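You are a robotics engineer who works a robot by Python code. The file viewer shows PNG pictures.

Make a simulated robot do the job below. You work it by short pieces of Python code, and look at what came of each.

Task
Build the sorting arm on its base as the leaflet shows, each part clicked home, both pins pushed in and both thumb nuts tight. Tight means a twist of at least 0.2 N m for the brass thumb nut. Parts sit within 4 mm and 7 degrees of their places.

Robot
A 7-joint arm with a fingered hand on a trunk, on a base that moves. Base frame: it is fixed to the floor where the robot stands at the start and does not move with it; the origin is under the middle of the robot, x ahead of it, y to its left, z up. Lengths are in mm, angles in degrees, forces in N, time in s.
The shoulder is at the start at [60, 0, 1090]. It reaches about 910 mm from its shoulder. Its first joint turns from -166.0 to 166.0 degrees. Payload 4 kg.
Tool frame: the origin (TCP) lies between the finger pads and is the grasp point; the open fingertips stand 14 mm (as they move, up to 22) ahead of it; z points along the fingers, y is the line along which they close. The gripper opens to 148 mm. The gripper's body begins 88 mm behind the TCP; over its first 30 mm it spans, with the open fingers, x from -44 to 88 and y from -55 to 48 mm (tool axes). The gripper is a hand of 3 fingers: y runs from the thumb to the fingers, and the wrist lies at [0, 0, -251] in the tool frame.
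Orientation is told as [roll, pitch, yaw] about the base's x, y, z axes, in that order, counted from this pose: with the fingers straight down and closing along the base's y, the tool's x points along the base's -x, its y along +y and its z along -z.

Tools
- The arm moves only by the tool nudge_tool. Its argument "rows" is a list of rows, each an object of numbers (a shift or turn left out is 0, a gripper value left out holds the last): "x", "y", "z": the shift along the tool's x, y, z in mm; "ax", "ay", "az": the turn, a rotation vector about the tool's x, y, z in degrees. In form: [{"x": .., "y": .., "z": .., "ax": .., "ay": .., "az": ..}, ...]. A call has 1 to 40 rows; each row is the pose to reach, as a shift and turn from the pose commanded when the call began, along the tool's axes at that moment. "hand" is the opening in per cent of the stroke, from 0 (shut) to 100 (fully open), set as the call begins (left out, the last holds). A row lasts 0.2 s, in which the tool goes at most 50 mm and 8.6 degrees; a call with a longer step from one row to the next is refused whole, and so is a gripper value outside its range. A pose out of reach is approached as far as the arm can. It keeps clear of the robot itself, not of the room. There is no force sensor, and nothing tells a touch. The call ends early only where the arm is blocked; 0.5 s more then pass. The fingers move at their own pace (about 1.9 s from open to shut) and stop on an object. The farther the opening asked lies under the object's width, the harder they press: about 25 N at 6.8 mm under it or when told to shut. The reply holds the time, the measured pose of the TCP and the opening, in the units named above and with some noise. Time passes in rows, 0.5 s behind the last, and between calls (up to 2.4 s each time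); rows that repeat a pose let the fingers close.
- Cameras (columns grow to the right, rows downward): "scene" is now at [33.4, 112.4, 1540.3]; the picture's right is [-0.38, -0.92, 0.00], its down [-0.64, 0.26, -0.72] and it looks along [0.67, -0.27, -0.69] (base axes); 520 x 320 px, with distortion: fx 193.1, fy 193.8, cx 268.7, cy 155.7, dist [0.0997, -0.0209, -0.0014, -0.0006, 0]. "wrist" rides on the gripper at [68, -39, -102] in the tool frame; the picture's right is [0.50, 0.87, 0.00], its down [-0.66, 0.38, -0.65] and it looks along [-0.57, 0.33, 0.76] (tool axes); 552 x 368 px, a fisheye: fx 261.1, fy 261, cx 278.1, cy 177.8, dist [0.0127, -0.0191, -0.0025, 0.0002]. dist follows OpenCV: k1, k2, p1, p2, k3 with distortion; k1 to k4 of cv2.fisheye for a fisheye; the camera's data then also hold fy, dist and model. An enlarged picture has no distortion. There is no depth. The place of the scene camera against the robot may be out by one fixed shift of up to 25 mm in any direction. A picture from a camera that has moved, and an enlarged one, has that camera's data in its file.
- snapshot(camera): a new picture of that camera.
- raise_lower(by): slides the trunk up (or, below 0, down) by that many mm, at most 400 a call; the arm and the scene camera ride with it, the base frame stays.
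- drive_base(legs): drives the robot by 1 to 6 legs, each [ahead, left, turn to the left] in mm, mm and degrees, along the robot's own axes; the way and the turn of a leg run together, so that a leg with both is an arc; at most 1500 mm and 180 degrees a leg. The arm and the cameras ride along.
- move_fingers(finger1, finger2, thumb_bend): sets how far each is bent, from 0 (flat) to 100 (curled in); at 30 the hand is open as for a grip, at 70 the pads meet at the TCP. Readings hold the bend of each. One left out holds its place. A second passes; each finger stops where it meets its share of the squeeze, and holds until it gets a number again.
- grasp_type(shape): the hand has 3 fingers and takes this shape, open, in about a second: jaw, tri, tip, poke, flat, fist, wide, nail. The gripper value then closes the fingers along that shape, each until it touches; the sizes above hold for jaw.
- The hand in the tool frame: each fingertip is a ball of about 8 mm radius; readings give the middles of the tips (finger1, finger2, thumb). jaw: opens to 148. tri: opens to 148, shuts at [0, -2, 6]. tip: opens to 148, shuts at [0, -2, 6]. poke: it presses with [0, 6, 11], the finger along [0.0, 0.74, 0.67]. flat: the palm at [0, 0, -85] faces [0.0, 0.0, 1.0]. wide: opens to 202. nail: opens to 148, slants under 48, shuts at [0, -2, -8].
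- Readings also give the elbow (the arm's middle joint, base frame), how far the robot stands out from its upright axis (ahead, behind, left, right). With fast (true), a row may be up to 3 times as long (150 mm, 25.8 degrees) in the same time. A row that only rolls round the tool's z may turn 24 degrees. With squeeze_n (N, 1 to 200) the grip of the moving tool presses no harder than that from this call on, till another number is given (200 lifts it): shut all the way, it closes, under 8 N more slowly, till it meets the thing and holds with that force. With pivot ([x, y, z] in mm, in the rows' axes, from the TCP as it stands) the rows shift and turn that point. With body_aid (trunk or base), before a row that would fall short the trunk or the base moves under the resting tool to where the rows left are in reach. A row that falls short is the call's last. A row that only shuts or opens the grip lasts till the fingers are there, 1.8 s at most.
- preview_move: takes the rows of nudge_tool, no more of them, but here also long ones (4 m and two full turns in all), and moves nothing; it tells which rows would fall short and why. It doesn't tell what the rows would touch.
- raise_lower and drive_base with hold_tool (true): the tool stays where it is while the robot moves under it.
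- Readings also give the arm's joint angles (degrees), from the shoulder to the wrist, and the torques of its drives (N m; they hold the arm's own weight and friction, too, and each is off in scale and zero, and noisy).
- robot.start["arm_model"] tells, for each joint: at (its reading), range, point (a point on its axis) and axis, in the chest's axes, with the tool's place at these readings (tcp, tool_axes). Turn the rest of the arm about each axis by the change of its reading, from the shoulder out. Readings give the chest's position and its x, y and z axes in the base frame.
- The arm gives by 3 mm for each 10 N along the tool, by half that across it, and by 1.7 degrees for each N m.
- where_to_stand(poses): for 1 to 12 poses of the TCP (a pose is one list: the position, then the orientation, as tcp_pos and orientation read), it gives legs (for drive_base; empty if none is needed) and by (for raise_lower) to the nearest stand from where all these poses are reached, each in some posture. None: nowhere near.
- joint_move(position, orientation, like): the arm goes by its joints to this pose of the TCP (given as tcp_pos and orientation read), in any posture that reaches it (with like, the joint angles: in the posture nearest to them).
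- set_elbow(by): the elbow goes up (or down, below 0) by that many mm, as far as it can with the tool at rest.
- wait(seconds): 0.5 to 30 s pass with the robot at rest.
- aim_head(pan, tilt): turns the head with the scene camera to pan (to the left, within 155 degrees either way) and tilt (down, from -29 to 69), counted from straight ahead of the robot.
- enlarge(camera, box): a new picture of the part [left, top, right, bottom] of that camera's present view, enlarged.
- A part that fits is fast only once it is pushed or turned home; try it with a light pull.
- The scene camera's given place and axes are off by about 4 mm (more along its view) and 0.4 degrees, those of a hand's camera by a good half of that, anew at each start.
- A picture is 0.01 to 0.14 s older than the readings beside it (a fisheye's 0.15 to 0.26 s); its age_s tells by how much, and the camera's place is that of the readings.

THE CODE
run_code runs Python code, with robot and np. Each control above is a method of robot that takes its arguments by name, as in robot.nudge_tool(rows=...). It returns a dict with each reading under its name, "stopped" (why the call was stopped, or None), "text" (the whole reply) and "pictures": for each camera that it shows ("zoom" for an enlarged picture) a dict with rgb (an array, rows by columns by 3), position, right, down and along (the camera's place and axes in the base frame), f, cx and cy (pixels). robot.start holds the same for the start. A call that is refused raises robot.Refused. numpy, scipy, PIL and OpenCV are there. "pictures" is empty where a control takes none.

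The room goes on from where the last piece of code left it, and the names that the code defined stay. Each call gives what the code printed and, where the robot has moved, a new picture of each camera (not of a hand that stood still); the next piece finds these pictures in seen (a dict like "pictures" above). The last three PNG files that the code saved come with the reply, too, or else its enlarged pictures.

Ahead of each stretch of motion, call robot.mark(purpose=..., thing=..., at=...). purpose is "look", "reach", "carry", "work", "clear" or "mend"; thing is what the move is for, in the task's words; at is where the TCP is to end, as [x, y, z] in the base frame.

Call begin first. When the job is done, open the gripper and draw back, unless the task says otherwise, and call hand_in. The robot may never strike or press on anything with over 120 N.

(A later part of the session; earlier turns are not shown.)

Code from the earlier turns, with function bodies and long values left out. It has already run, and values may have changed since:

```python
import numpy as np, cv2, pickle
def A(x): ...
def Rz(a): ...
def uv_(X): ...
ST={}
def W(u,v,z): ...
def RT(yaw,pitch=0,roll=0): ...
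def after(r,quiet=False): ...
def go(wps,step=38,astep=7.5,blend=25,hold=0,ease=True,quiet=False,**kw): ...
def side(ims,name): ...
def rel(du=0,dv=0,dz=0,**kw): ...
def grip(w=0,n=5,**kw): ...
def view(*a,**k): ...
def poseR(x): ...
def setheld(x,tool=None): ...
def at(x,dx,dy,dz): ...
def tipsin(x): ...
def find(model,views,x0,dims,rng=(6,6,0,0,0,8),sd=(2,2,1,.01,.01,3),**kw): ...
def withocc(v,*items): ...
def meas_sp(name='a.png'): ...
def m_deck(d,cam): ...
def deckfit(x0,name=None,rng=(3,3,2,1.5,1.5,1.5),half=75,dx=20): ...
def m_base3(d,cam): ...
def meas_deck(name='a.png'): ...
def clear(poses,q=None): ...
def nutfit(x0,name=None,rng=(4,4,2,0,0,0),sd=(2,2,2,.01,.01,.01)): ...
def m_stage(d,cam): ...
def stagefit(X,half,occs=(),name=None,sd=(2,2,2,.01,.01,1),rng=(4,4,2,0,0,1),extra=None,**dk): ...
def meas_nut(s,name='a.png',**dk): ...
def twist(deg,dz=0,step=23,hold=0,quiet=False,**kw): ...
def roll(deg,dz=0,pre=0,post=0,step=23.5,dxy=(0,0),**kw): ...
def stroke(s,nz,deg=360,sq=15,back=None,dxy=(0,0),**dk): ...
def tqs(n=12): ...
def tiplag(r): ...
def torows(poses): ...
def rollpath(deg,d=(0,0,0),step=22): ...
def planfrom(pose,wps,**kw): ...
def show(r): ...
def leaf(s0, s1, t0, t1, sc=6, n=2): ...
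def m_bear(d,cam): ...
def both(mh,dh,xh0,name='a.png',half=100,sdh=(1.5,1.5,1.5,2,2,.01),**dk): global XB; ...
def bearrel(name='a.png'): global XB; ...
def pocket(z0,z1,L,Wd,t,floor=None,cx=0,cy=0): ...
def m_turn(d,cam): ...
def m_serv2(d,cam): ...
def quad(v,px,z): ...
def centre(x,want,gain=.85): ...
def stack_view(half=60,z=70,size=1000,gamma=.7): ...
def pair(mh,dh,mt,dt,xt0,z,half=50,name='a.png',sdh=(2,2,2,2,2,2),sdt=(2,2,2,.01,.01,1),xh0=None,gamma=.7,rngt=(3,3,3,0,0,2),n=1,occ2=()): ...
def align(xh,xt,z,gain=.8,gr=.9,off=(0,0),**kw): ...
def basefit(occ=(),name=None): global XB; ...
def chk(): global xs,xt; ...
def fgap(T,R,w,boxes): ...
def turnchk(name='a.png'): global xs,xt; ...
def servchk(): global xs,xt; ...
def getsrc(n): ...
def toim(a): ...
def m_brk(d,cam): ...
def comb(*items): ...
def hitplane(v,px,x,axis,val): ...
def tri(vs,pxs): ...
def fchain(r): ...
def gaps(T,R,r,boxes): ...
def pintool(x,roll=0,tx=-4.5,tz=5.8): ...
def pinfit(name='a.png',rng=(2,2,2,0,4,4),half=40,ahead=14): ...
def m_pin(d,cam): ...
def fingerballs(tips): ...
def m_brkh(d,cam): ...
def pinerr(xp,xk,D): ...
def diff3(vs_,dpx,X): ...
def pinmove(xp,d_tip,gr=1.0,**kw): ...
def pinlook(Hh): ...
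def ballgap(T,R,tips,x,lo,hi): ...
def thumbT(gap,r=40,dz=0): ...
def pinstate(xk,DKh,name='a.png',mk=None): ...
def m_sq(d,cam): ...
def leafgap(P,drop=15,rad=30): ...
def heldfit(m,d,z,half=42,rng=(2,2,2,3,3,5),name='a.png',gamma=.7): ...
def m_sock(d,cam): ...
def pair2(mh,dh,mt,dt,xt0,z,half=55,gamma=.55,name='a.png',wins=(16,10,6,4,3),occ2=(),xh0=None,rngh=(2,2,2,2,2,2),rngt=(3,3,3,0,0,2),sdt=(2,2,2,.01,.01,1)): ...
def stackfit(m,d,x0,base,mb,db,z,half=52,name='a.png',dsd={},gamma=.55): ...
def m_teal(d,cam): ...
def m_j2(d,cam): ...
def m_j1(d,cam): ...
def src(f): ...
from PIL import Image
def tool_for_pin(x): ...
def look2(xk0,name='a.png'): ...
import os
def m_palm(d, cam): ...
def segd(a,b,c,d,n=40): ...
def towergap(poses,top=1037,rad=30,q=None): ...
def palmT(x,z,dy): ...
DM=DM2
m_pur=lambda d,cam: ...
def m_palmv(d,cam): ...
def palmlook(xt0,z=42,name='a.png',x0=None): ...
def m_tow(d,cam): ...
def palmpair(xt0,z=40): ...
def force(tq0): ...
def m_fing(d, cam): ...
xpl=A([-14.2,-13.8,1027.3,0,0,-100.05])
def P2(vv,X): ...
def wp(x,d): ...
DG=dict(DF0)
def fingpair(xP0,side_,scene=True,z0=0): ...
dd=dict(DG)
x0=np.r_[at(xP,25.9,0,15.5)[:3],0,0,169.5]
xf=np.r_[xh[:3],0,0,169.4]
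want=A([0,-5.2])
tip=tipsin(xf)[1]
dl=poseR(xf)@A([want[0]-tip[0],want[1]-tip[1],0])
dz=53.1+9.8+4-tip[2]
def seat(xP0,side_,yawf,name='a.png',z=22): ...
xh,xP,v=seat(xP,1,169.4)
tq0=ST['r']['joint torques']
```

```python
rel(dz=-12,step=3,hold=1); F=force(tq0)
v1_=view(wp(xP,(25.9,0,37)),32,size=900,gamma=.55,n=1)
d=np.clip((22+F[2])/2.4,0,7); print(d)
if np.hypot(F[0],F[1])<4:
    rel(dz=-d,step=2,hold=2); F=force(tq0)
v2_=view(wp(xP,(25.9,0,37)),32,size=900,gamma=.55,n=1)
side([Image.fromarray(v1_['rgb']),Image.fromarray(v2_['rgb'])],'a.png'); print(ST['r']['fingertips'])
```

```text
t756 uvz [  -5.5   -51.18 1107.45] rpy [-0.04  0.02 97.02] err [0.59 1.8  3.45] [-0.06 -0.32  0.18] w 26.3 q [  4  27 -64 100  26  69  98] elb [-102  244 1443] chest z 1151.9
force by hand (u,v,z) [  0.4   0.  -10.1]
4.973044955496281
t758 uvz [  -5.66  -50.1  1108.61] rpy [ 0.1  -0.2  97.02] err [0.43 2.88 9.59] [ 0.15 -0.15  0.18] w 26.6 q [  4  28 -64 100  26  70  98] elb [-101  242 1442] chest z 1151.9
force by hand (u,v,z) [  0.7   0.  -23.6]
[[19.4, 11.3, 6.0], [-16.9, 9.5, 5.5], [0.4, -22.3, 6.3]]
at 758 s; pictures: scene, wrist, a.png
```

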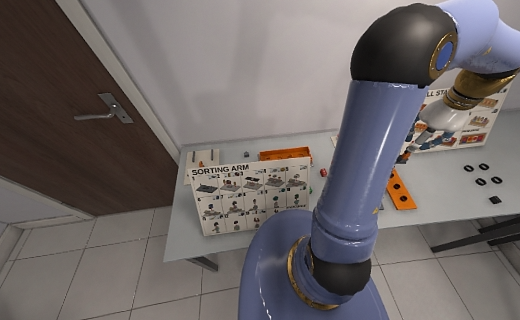

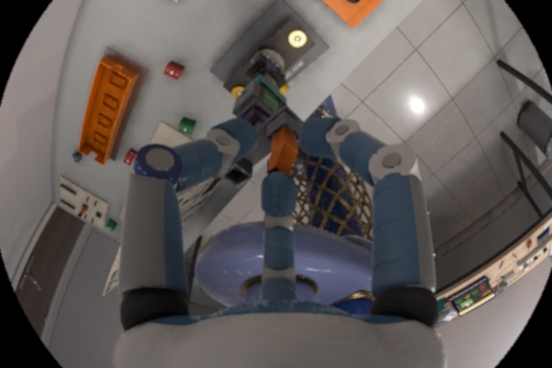

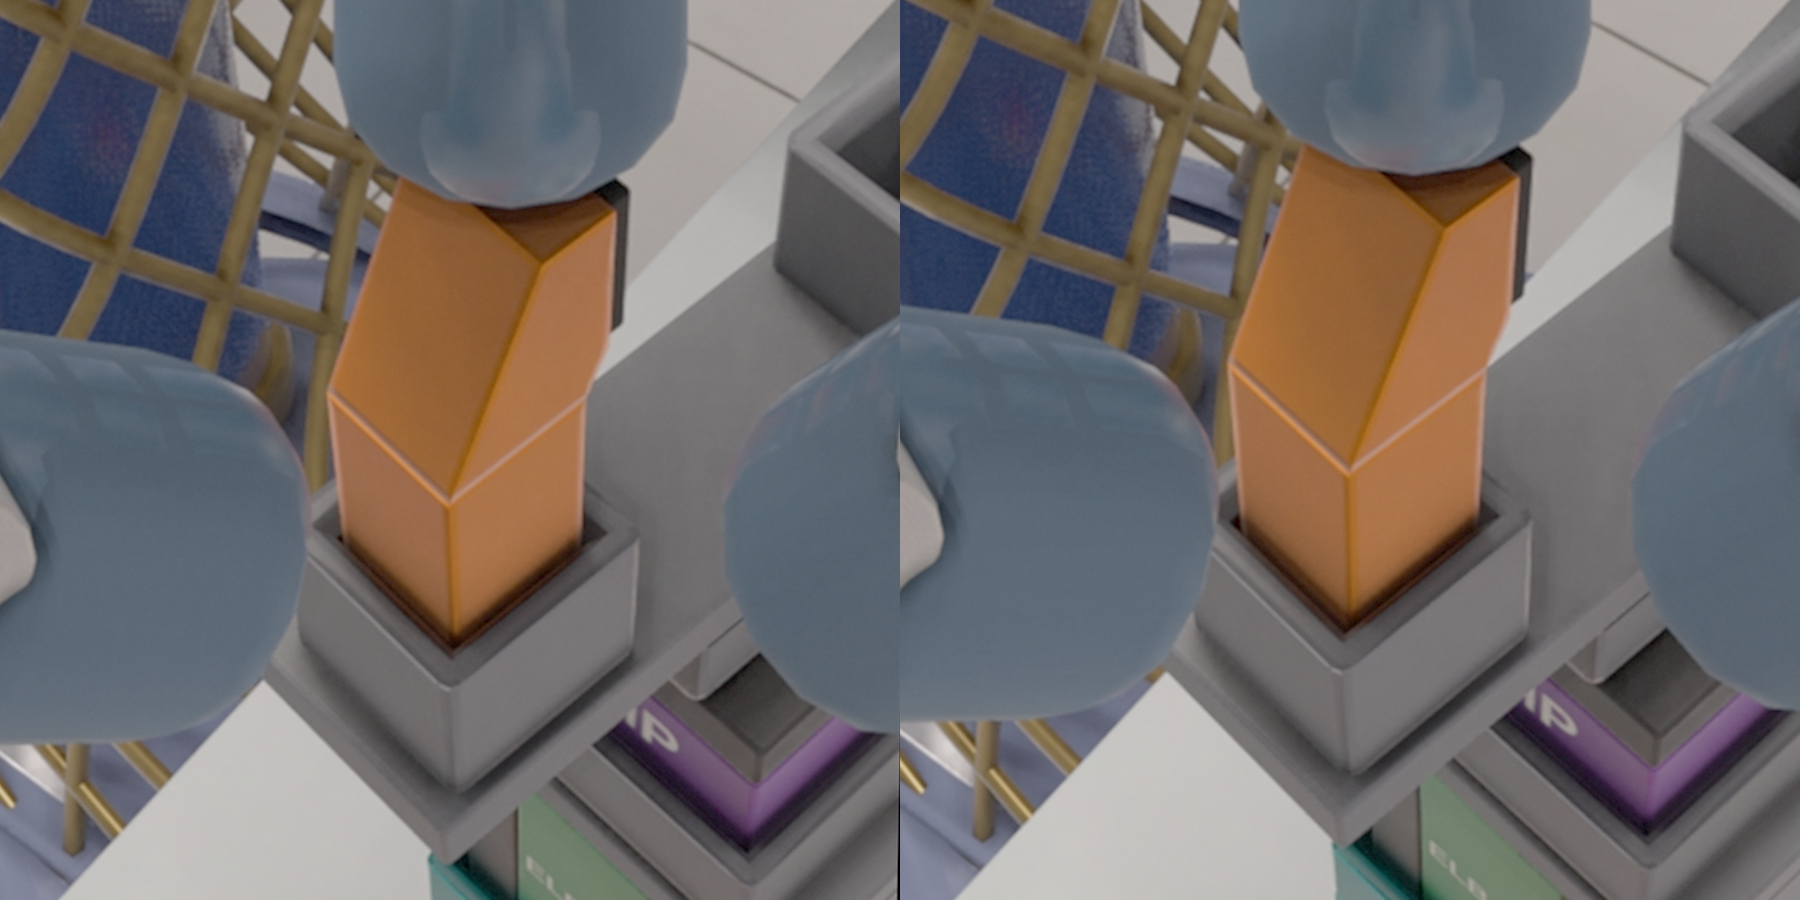

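```python
xf=A([-19.2,-39.0,1041.0,0,0,169.3])
off=A([-0.8,-1.6,0.0])
Tq=W(*at(xf,0.8,-0.8,34.8)[:3])
zt=ST['cT'][2]+14
go([(ST['cT']+A([0,0,14]),ST['cR']),(np.r_[(Tq+off)[:2],zt],RT(94.3)),(Tq+off,RT(94.3))],step=15,blend=4,hold=2)
xh,xP,v=seat(xP,1,169.4)
print(Rz(-xh[5])@(uv_(ST['T'])-xh[:3]))
```

```text
t760 uvz [ -19.2   -38.32 1076.65] rpy [-0.05  0.02 94.25] err [1.28 1.41 0.85] [-0.01 -0.05 -0.05] w 25.8 q [  2  27 -64 107  27  63  99] elb [-107  253 1448] chest z 1151.8
fit [ -12.87  -13.12 1026.67   -0.29   -0.64 -100.6 ] +- [0.12 0.16 0.19 0.17 0.19 0.1 ] {} n [241] rms 0.78
fit [ -17.94  -38.98 1043.      0.96    0.84  169.97] +- [0.13 0.16 0.29 0.36 0.23 0.37] {} n [173] rms 0.76
foot-rim [  0.5   -0.03 -15.12] tips [[8.0, 20.8, 27.8], [17.0, -16.7, 27.7], [-19.9, -5.9, 27.6]]
[ 1.36 -0.43 33.65]
at 760 s; pictures: scene, wrist, a.png
```

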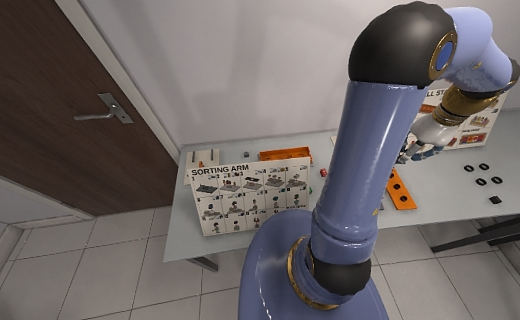

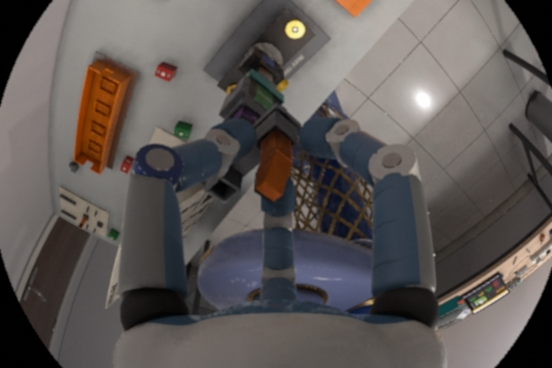

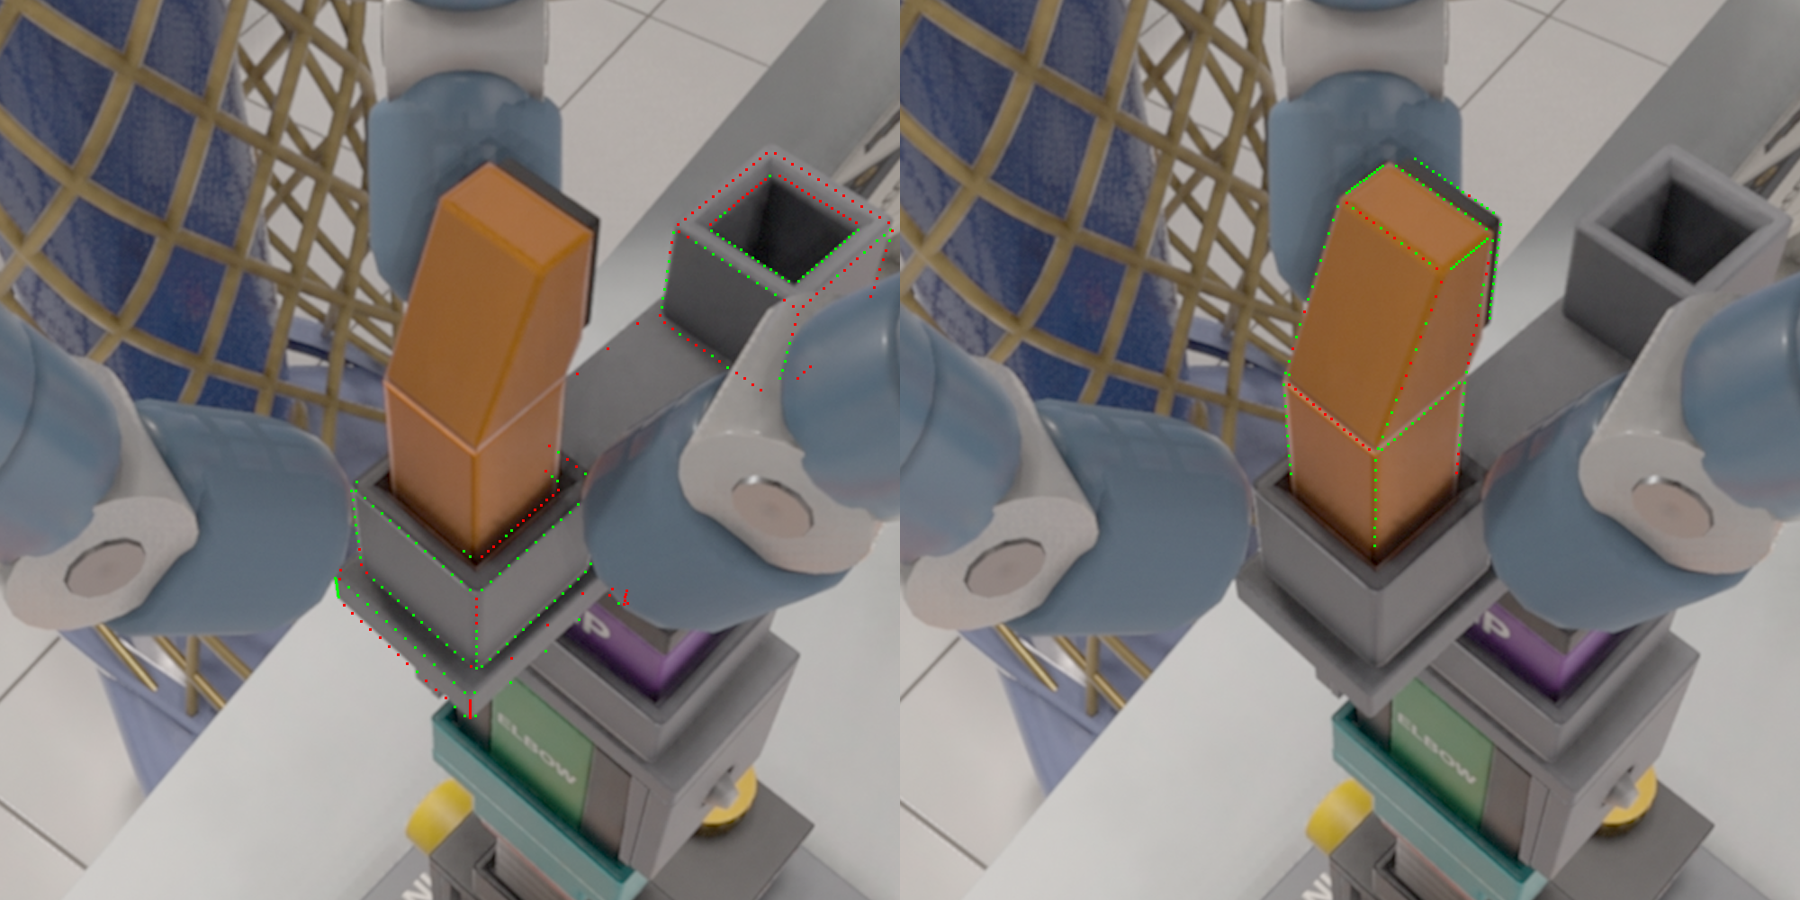

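```python
tq0=ST['r']['joint torques']
grip(4,4,squeeze_n=13); force(tq0)
va=view(wp(xP,(25.9,0,37)),32,size=900,gamma=.55,n=1)
rel(dz=2.5,step=2,hold=1); F=force(tq0); print(ST['r']['fingertips'])
vb=view(wp(xP,(25.9,0,37)),32,size=900,gamma=.55,n=1)
side([Image.fromarray(va['rgb']),Image.fromarray(vb['rgb'])],'a.png')
```

```text
t761 uvz [ -18.97  -38.31 1076.43] rpy [-0.06  0.03 94.25] err [1.51 1.42 0.63] [-0.02 -0.06 -0.05] w 11.3 q [  2  27 -64 107  27  63  99] elb [-107  253 1448] chest z 1151.9
   tips [[11.5, 6.1, 5.0], [-11.4, 6.6, 6.4], [0.5, -12.4, 5.6]] [68.0, 68.0, 67.0]
force by hand (u,v,z) [-0.  -0.  -1.1]
t762 uvz [ -19.44  -38.62 1078.28] rpy [-0.13  0.03 94.35] err [ 1.04  1.11 -0.02] [-0.02 -0.13  0.05] w 11.3 q [  2  26 -64 107  27  63  99] elb [-106  249 1447] chest z 1151.8
force by hand (u,v,z) [ 0.   0.2 -0.4]
[[11.5, 6.1, 5.0], [-11.4, 6.6, 6.4], [0.5, -12.4, 5.6]]
at 762 s; pictures: scene, wrist, a.png
```

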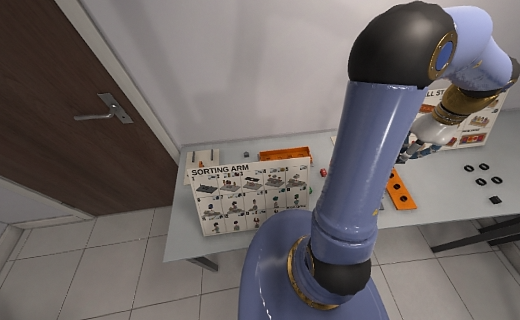

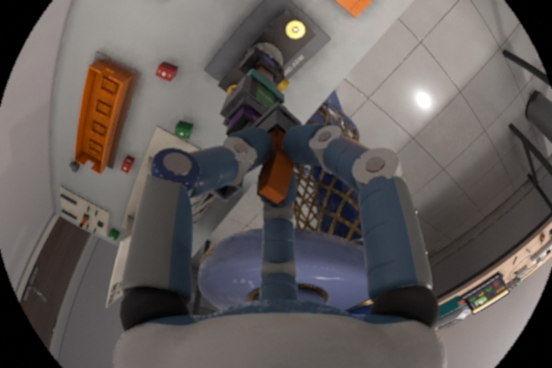

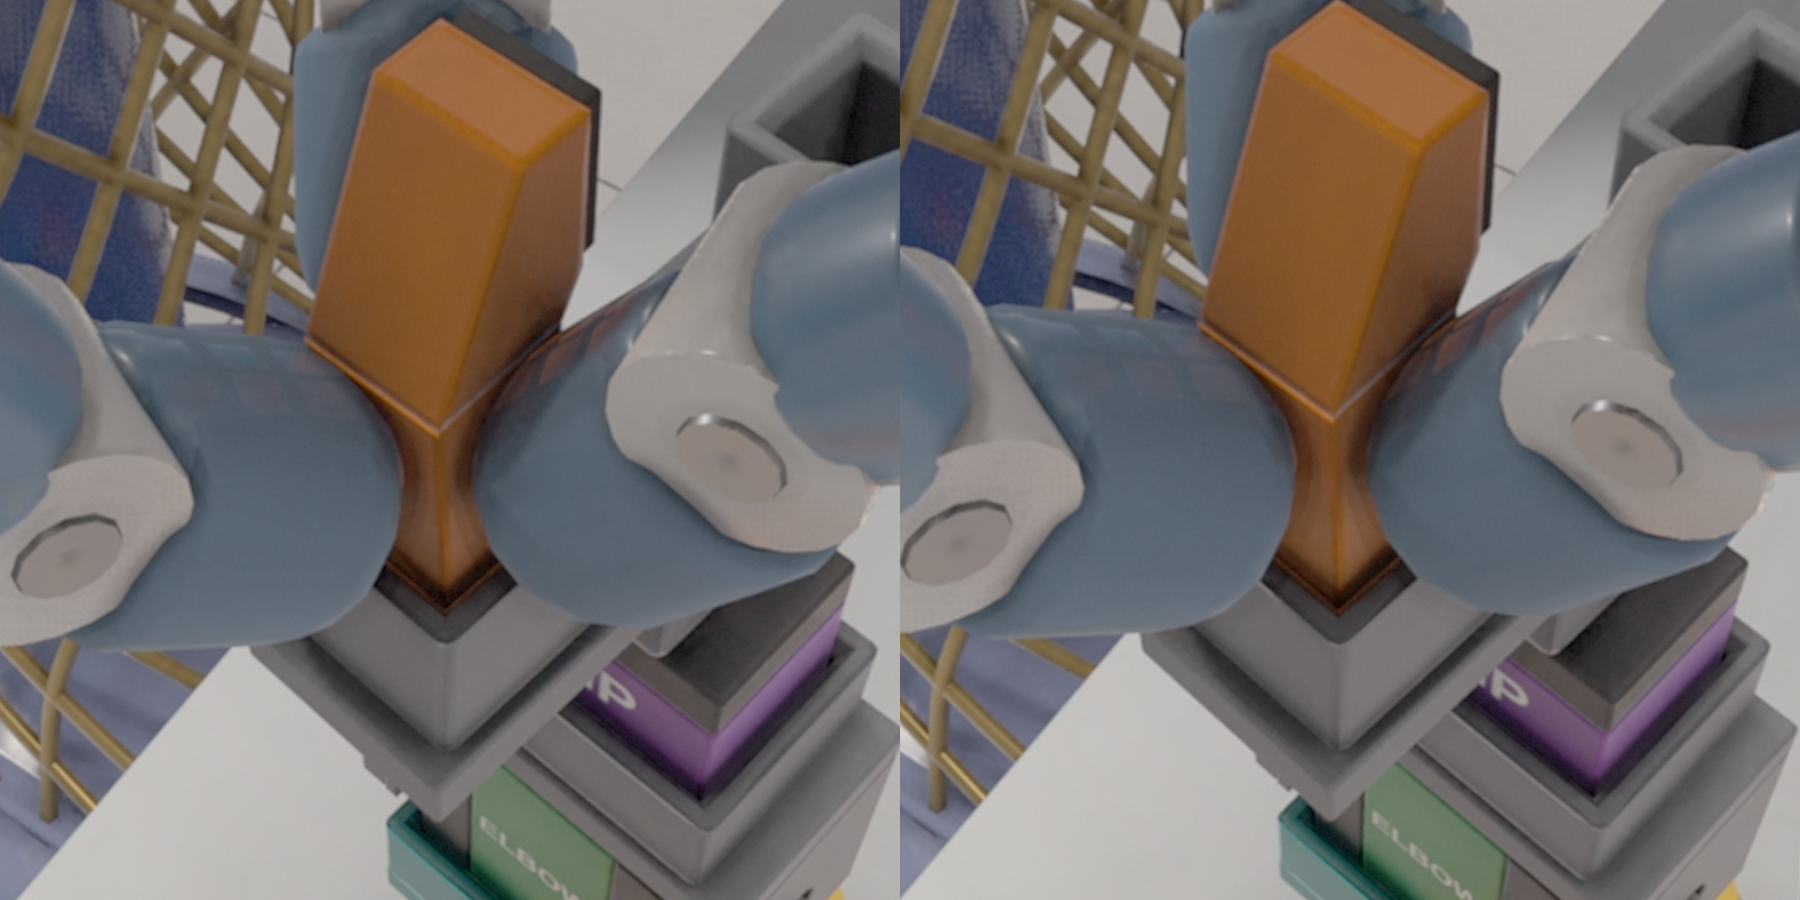

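```python
robot.mark(purpose='mend',thing='first orange finger',at=(ST['T']-A([0,0,2])).tolist())
xh_=xh.copy(); xh_[2]+=1.9; xh_[:2]=uv_(ST['T'])[:2]-(Rz(xh[5])@A([1.36,-0.43,0]))[:2]; xh_[2]=uv_(ST['T'])[2]-33.5; setheld(xh_)
rel(dz=27,step=9,hold=2); force(tq0)
xh,xP,v,vs=fingpair(xP,1)
```

```text
held [ 0.74 -1.14 33.5 ]
t764 uvz [ -19.6   -38.45 1105.  ] rpy [ 0.03 -0.06 94.31] err [ 0.88  1.28 -0.3 ] [0.06 0.04 0.01] w 11.3 q [  0  24 -66 104  24  67 101] elb [-117  257 1451] chest z 1151.8
force by hand (u,v,z) [ 0.2 -0.2 -2.5]
fit [ -19.08  -38.74 1072.33    1.56    0.46  170.89] +- [0.12 0.15 0.32 0.21 0.16 0.49] {} n [147] rms 0.79
fit [ -14.74  -13.36 1024.84   -0.22   -0.39 -100.11] +- [0.12 0.21 0.59 0.2  0.18 0.18] {} n [256] rms 0.79
foot-socket [-0.03  0.54 16.05] rot [  1.6   0.5 170.9] -100.1 J [-0.02, -9.03, -2.39, -5.49, 0.06, -0.03, -0.01] [[4.2, 11.7, 27.9], [9.9, -10.4, 25.9], [-11.3, -3.3, 27.1]]
scene pred: socket [[377.0, 563.0], [693.0, 572.0]] foot [[571.0, 311.0], [773.0, 320.0], [494.0, 110.0], [694.0, 119.0]]
held [ 0.36 -0.51 32.67]
at 764 s; pictures: scene, wrist, a.png, b.png
```

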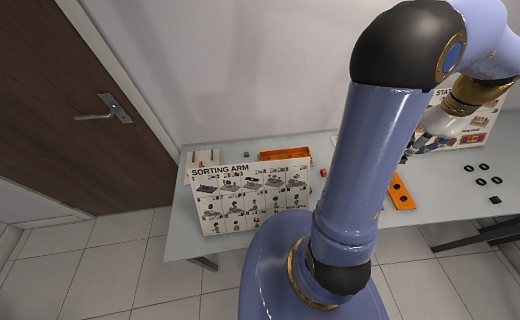

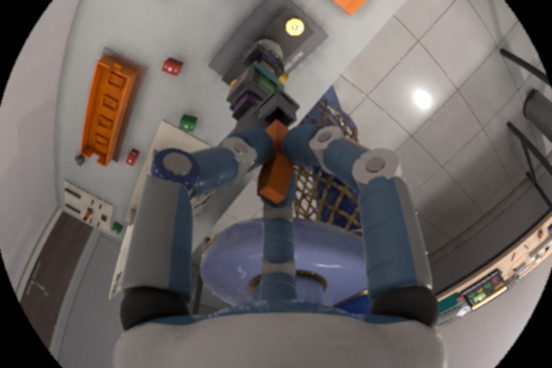

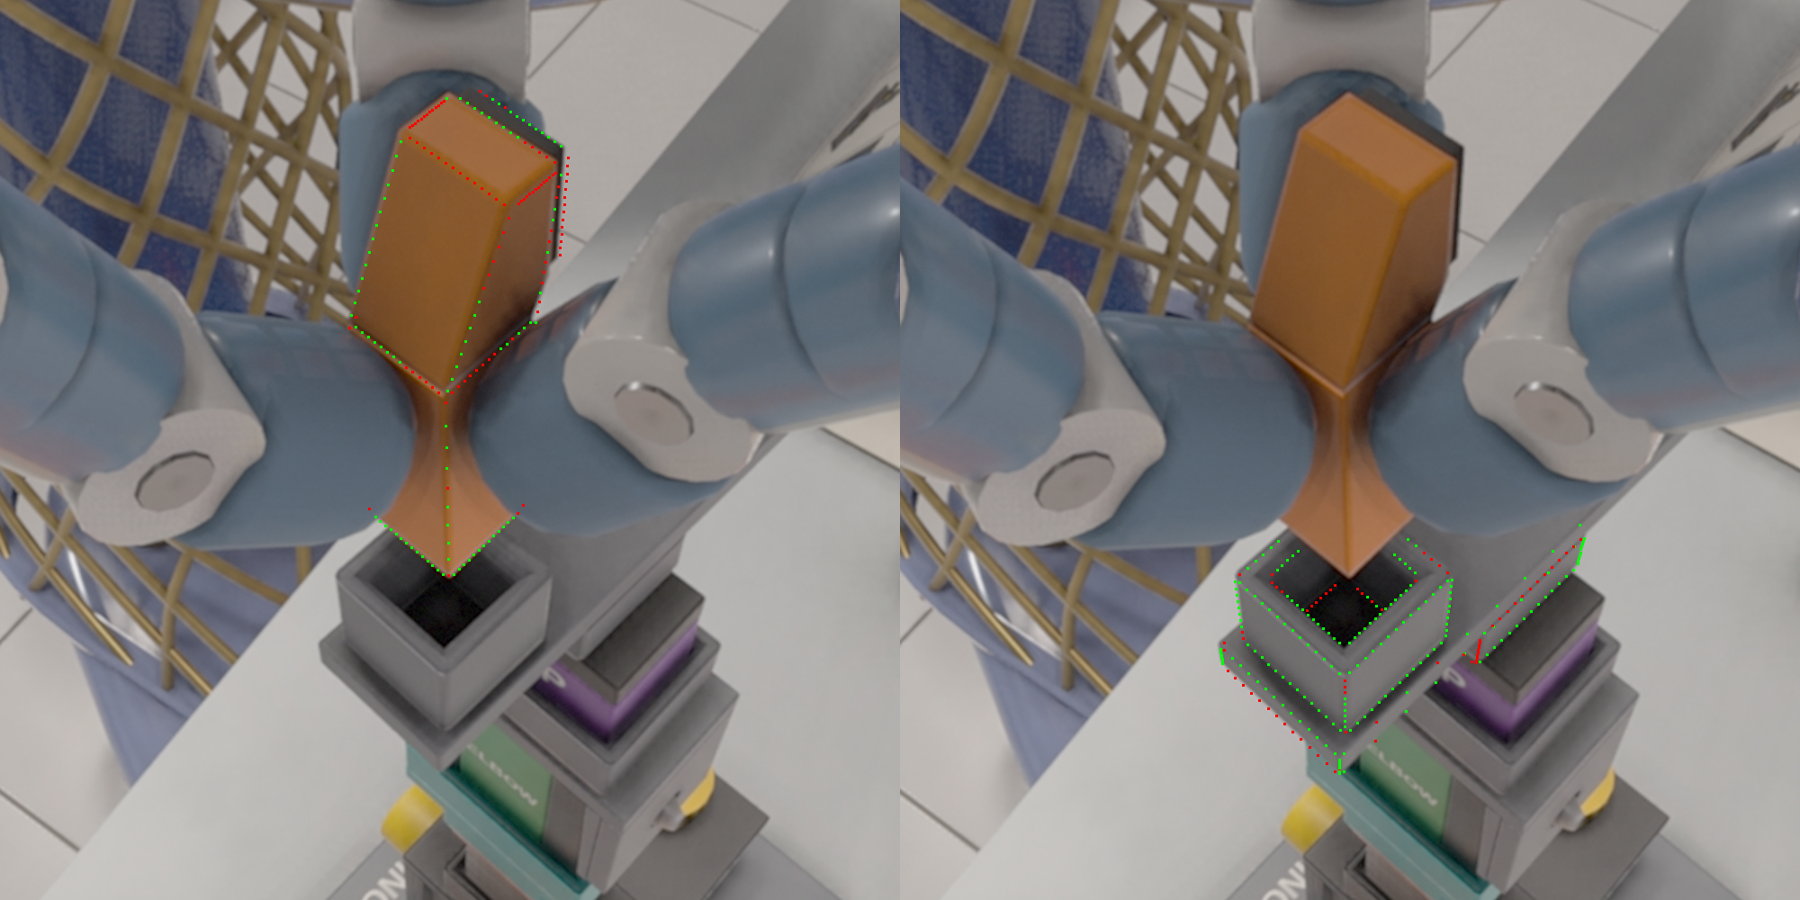

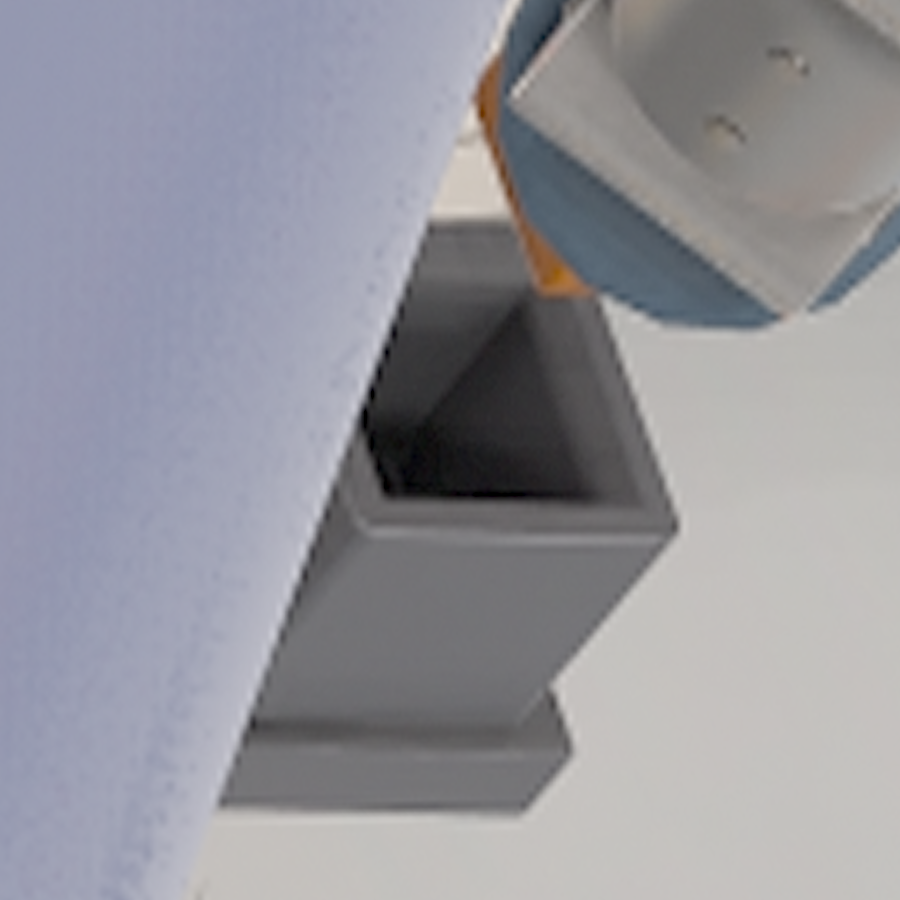

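```python
rel(dz=-12,step=6,hold=2)
xh,xP,v,vs=fingpair(xP,1)
```

```text
t765 uvz [ -20.21  -37.72 1092.87] rpy [-0.03 -0.07 94.35] err [ 0.27  2.02 -0.43] [ 0.07 -0.02  0.05] w 11.3 q [  1  25 -65 106  25  66 100] elb [-112  251 1452] chest z 1151.8
fit [ -19.64  -38.02 1060.05    1.24   -0.13  172.03] +- [0.1  0.12 0.24 0.17 0.13 0.42] {} n [176] rms 0.64
fit [ -15.4   -12.55 1023.12   -0.25   -0.44 -100.31] +- [0.17 0.25 0.72 0.22 0.2  0.22] {} n [207] rms 0.87
foot-socket [0.02 0.7  5.48] rot [  1.2  -0.1 172. ] -100.3 J [-0.46, -10.04, -2.47, -5.21, 0.06, -0.11, 0.03] [[4.1, 11.7, 28.1], [9.5, -10.5, 26.2], [-11.6, -3.0, 27.2]]
scene pred: socket [[375.0, 563.0], [692.0, 573.0]] foot [[470.0, 437.0], [669.0, 439.0], [391.0, 234.0], [590.0, 238.0]]
held [ 0.39 -0.53 32.82]
at 765 s; pictures: scene, wrist, a.png, b.png
```

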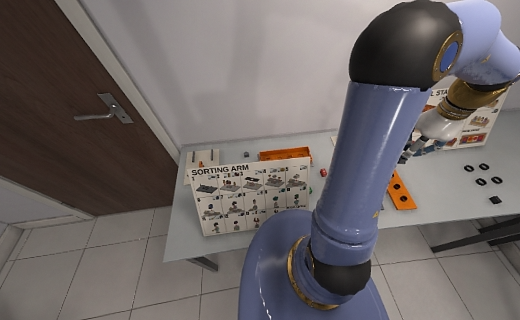

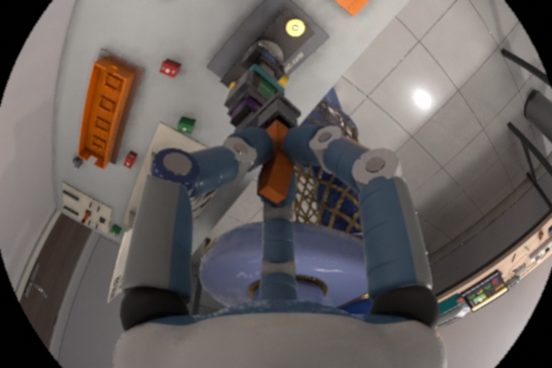

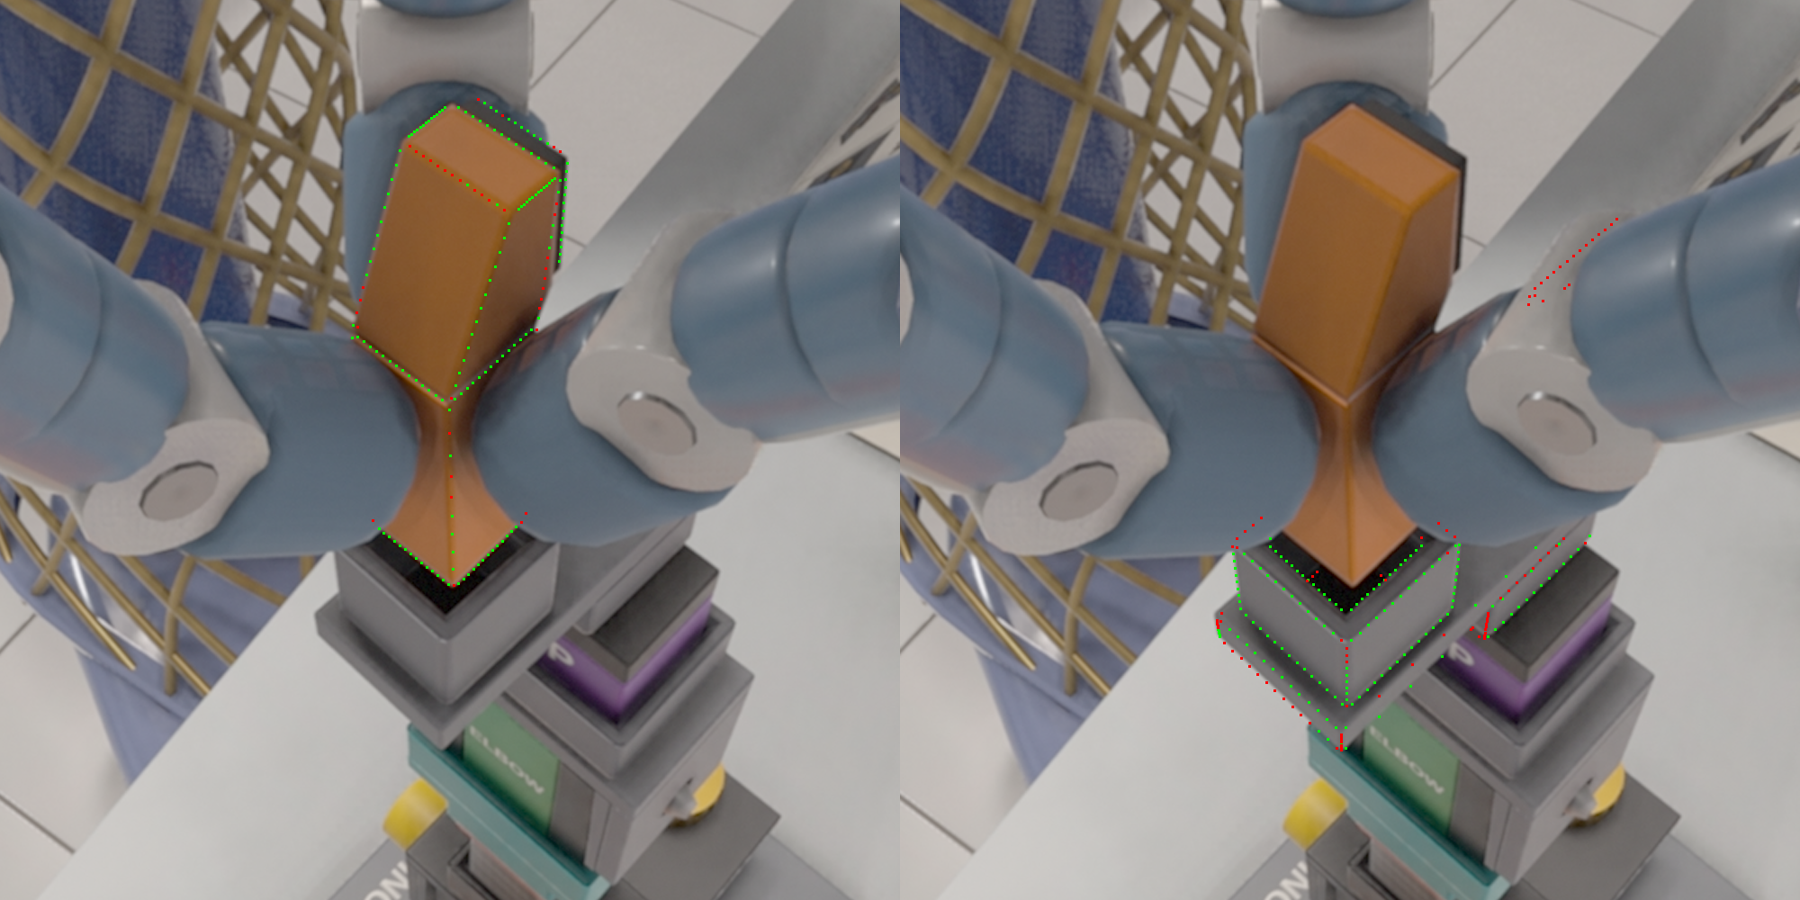

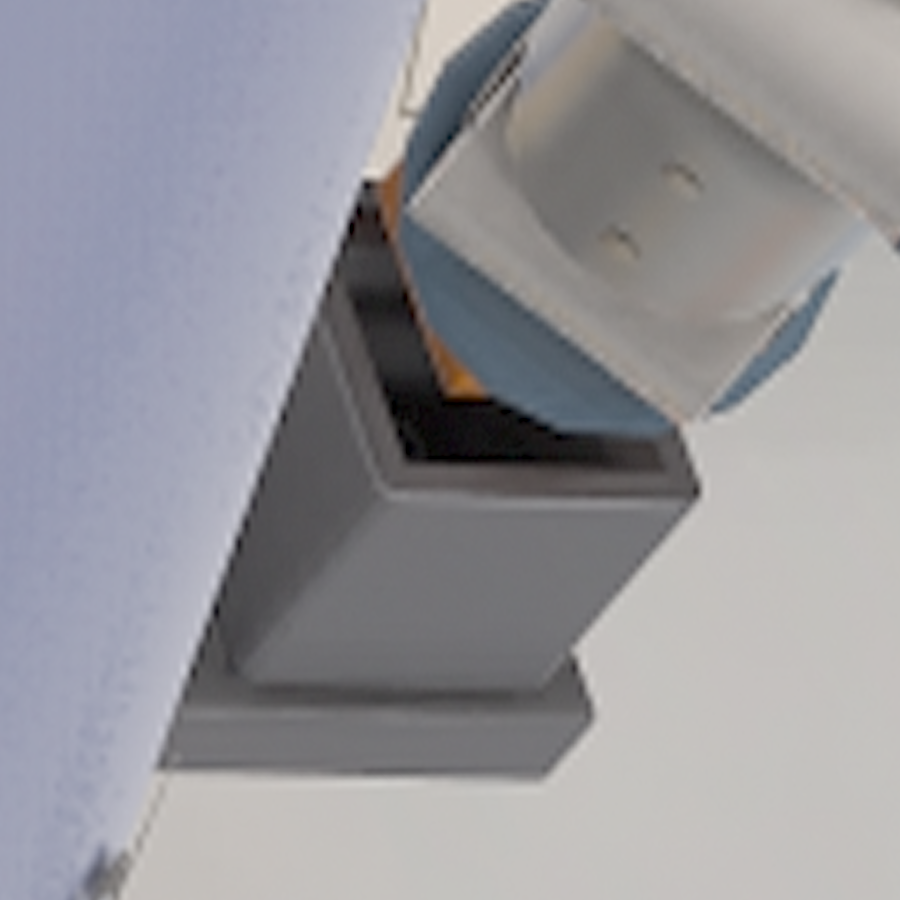

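```python
robot.mark(purpose='work',thing='first orange finger',at=(ST['T']-A([0,0,20])).tolist())
go([(ST['cT']+A([0,0,-9]),Rz(-1.8)@ST['cR'])],step=3.5,hold=0); 
tq1=ST['r']['joint torques']; F=force(tq0)
if abs(F[2])<4:
    rel(dz=-9,step=4,hold=1); tq0=ST['r']['joint torques']; force(tq1)
    for k in range(4):
        rel(dz=-2.2,step=3,hold=1,quiet=True); F=force(tq0); print('   z',ST['cT'][2].round(1),ST['T'][2].round(1))
        if F[2]<-11.5: break
va=view(wp(xP,(25.9,0,37)),32,size=900,gamma=.55,n=1,name='a.png'); print(ST['r']['fingertips'])
```

```text
t766 uvz [ -18.64  -40.12 1084.45] rpy [-0.01  0.04 92.55] err [ 1.84 -0.38  0.15] [-0.04 -0.01  0.05] w 11.4 q [  1  26 -65 106  26  64 101] elb [-108  252 1446] chest z 1151.8
force by hand (u,v,z) [ 0.1  0.  -0.8]
t768 uvz [ -19.46  -37.78 1074.68] rpy [-0.15  0.02 92.58] err [ 1.02  1.95 -0.62] [-0.01 -0.15  0.08] w 11.4 q [  2  27 -64 108  27  63 100] elb [-103  251 1445] chest z 1151.8
force by hand (u,v,z) [ 0.1 -0.2 -1. ]
force by hand (u,v,z) [-0.1  0.9 -2.3]
   z 1073.1 1074.6
force by hand (u,v,z) [-0.2  0.9 -6.4]
   z 1070.9 1074.2
force by hand (u,v,z) [  0.2   1.6 -11.6]
   z 1068.7 1073.9
[[9.7, 6.4, 6.3], [-10.8, 7.3, 4.8], [0.5, -12.4, 5.6]]
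at 769 s; pictures: scene, wrist, a.png
```

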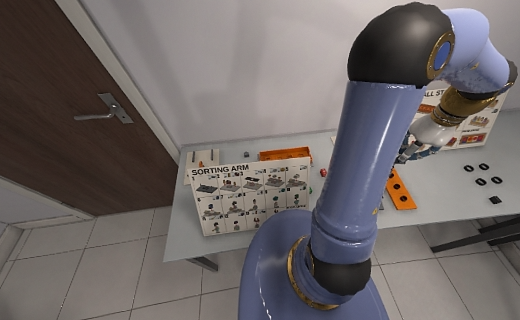

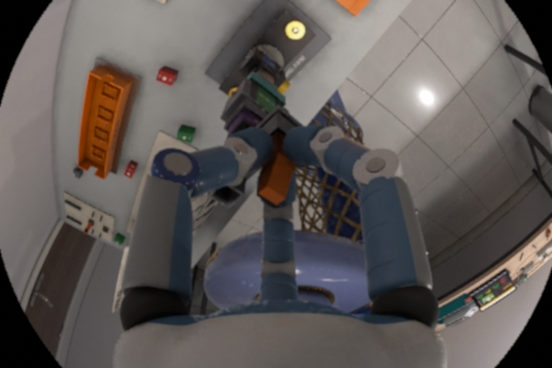

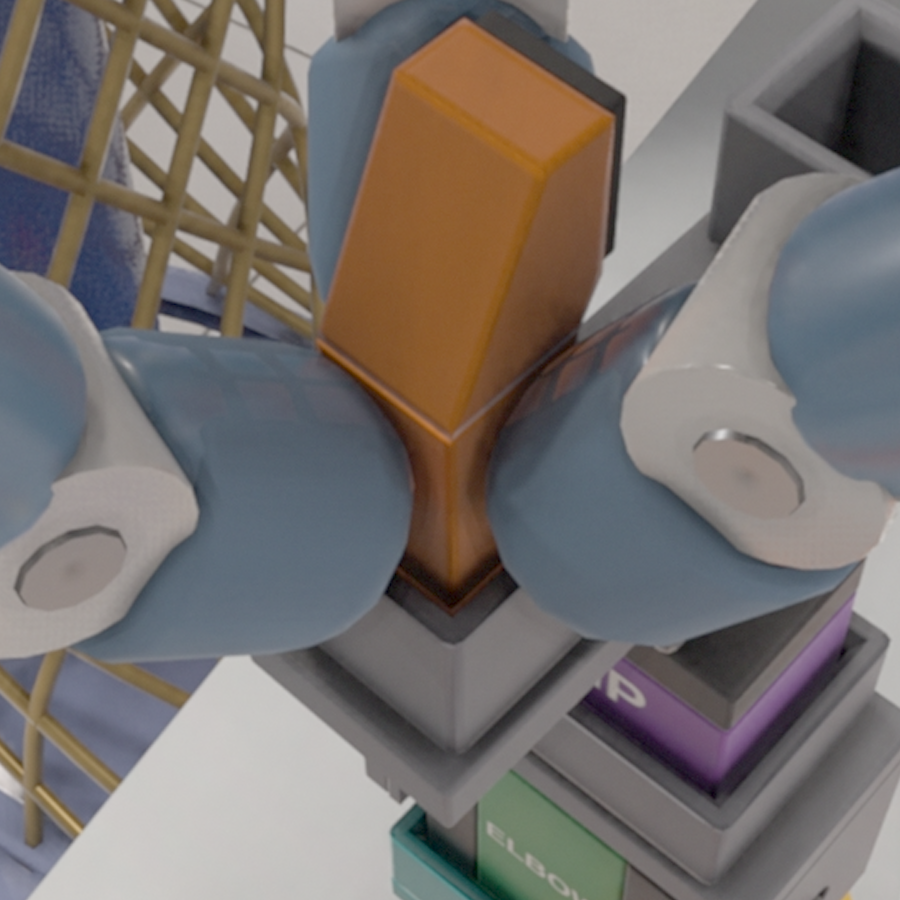

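```python
ims=[Image.fromarray(va['rgb']).crop((300,300,620,800))]
rel(dz=4.4,step=3,hold=1,quiet=True); F=force(tq0); print('   z',ST['cT'][2].round(1),ST['T'][2].round(1))
ims.append(Image.fromarray(view(wp(xP,(25.9,0,37)),32,size=900,gamma=.55,n=1)['rgb']).crop((300,300,620,800)))
for k in range(3):
    rel(dz=0.9,step=3,hold=1,quiet=True); F=force(tq0); print('   z',ST['cT'][2].round(1),ST['T'][2].round(1))
    ims.append(Image.fromarray(view(wp(xP,(25.9,0,37)),32,size=900,gamma=.55,n=1)['rgb']).crop((300,300,620,800)))
    if F[2]>1.7: break
side(ims,'a.png')
```

```text
force by hand (u,v,z) [ 0.   0.4 -3.8]
   z 1073.1 1074.1
force by hand (u,v,z) [ 0.   0.2 -0.5]
   z 1074.0 1075.0
force by hand (u,v,z) [-0.2  0.2  0.1]
   z 1074.9 1075.0
force by hand (u,v,z) [-0.4  0.7  2.5]
   z 1075.8 1076.1
at 772 s; pictures: scene, wrist, a.png
```

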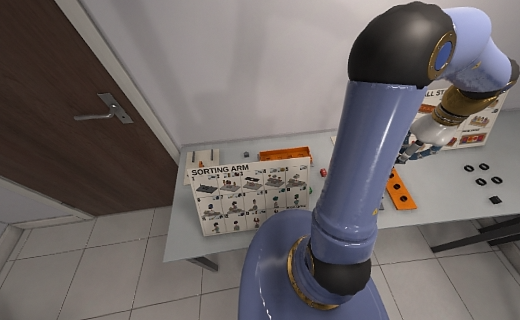

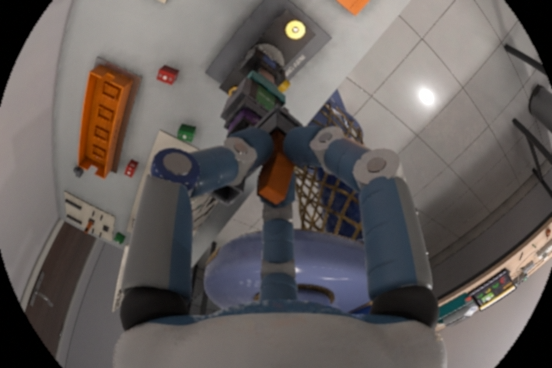

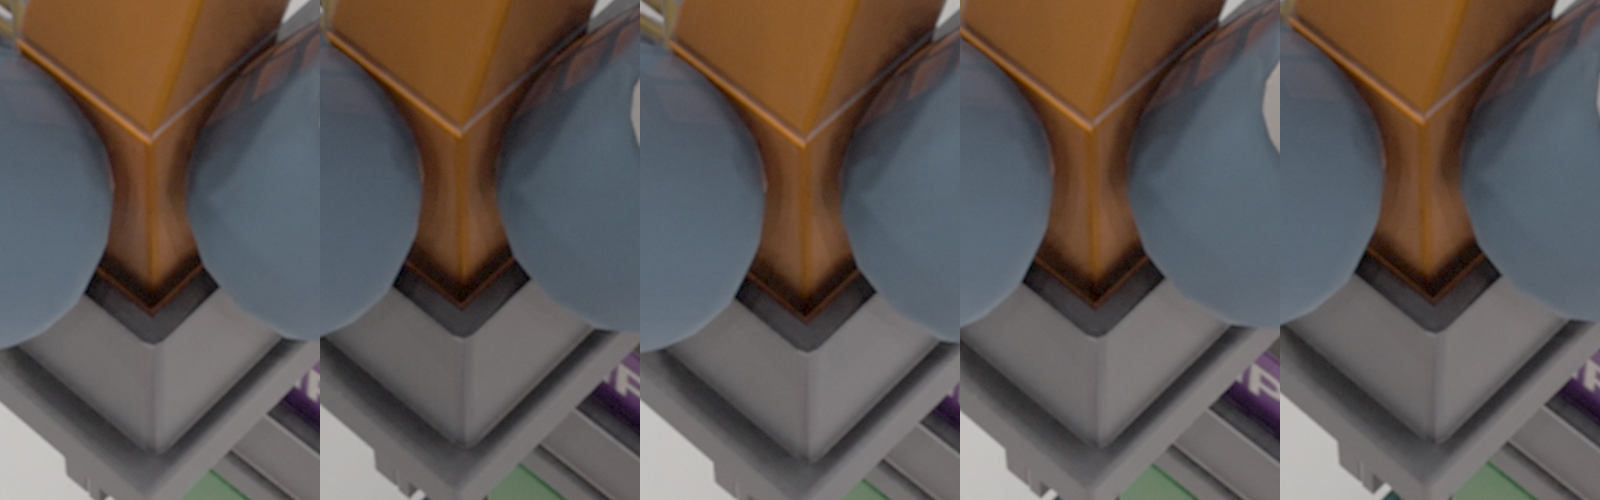

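```python
import cv2
def track(ims):
    g=[cv2.cvtColor(np.asarray(i),cv2.COLOR_RGB2GRAY).astype(np.float32) for i in ims]
    out=[]
    for G in g:
        o=[]
        for (x0,y0,x1,y1) in [(105,80,195,155),(100,325,215,470)]:
            t=g[0][y0:y1,x0:x1]; r=cv2.matchTemplate(G,t,cv2.TM_CCOEFF_NORMED); y,x=np.unravel_index(r.argmax(),r.shape)
            dy=0.5*(r[y-1,x]-r[y+1,x])/(r[y-1,x]-2*r[y,x]+r[y+1,x]); dx=0.5*(r[y,x-1]-r[y,x+1])/(r[y,x-1]-2*r[y,x]+r[y,x+1])
            o.append(A([x+dx-x0,y+dy-y0]))
        out.append((o[0]-o[1]).round(1).tolist())
    return out
print(track(ims))
r=robot.wait(seconds=0.5); after(r,True); force(tq0)
ims.append(Image.fromarray(view(wp(xP,(25.9,0,37)),32,size=900,gamma=.55,n=1)['rgb']).crop((300,300,620,800)))
print(track(ims)); side(ims[-2:],'a.png')
```

```text
[[0.0, 0.0], [-0.0, -0.5], [0.1, -5.1], [-2.5, -6.1], [-7.4, -9.2]]
force by hand (u,v,z) [-0.1  0.2  1. ]
[[0.0, 0.0], [-0.0, -0.5], [0.1, -5.1], [-2.5, -6.1], [-7.4, -9.2], [-8.1, -12.7]]
at 773 s; pictures: scene, wrist, a.png
```

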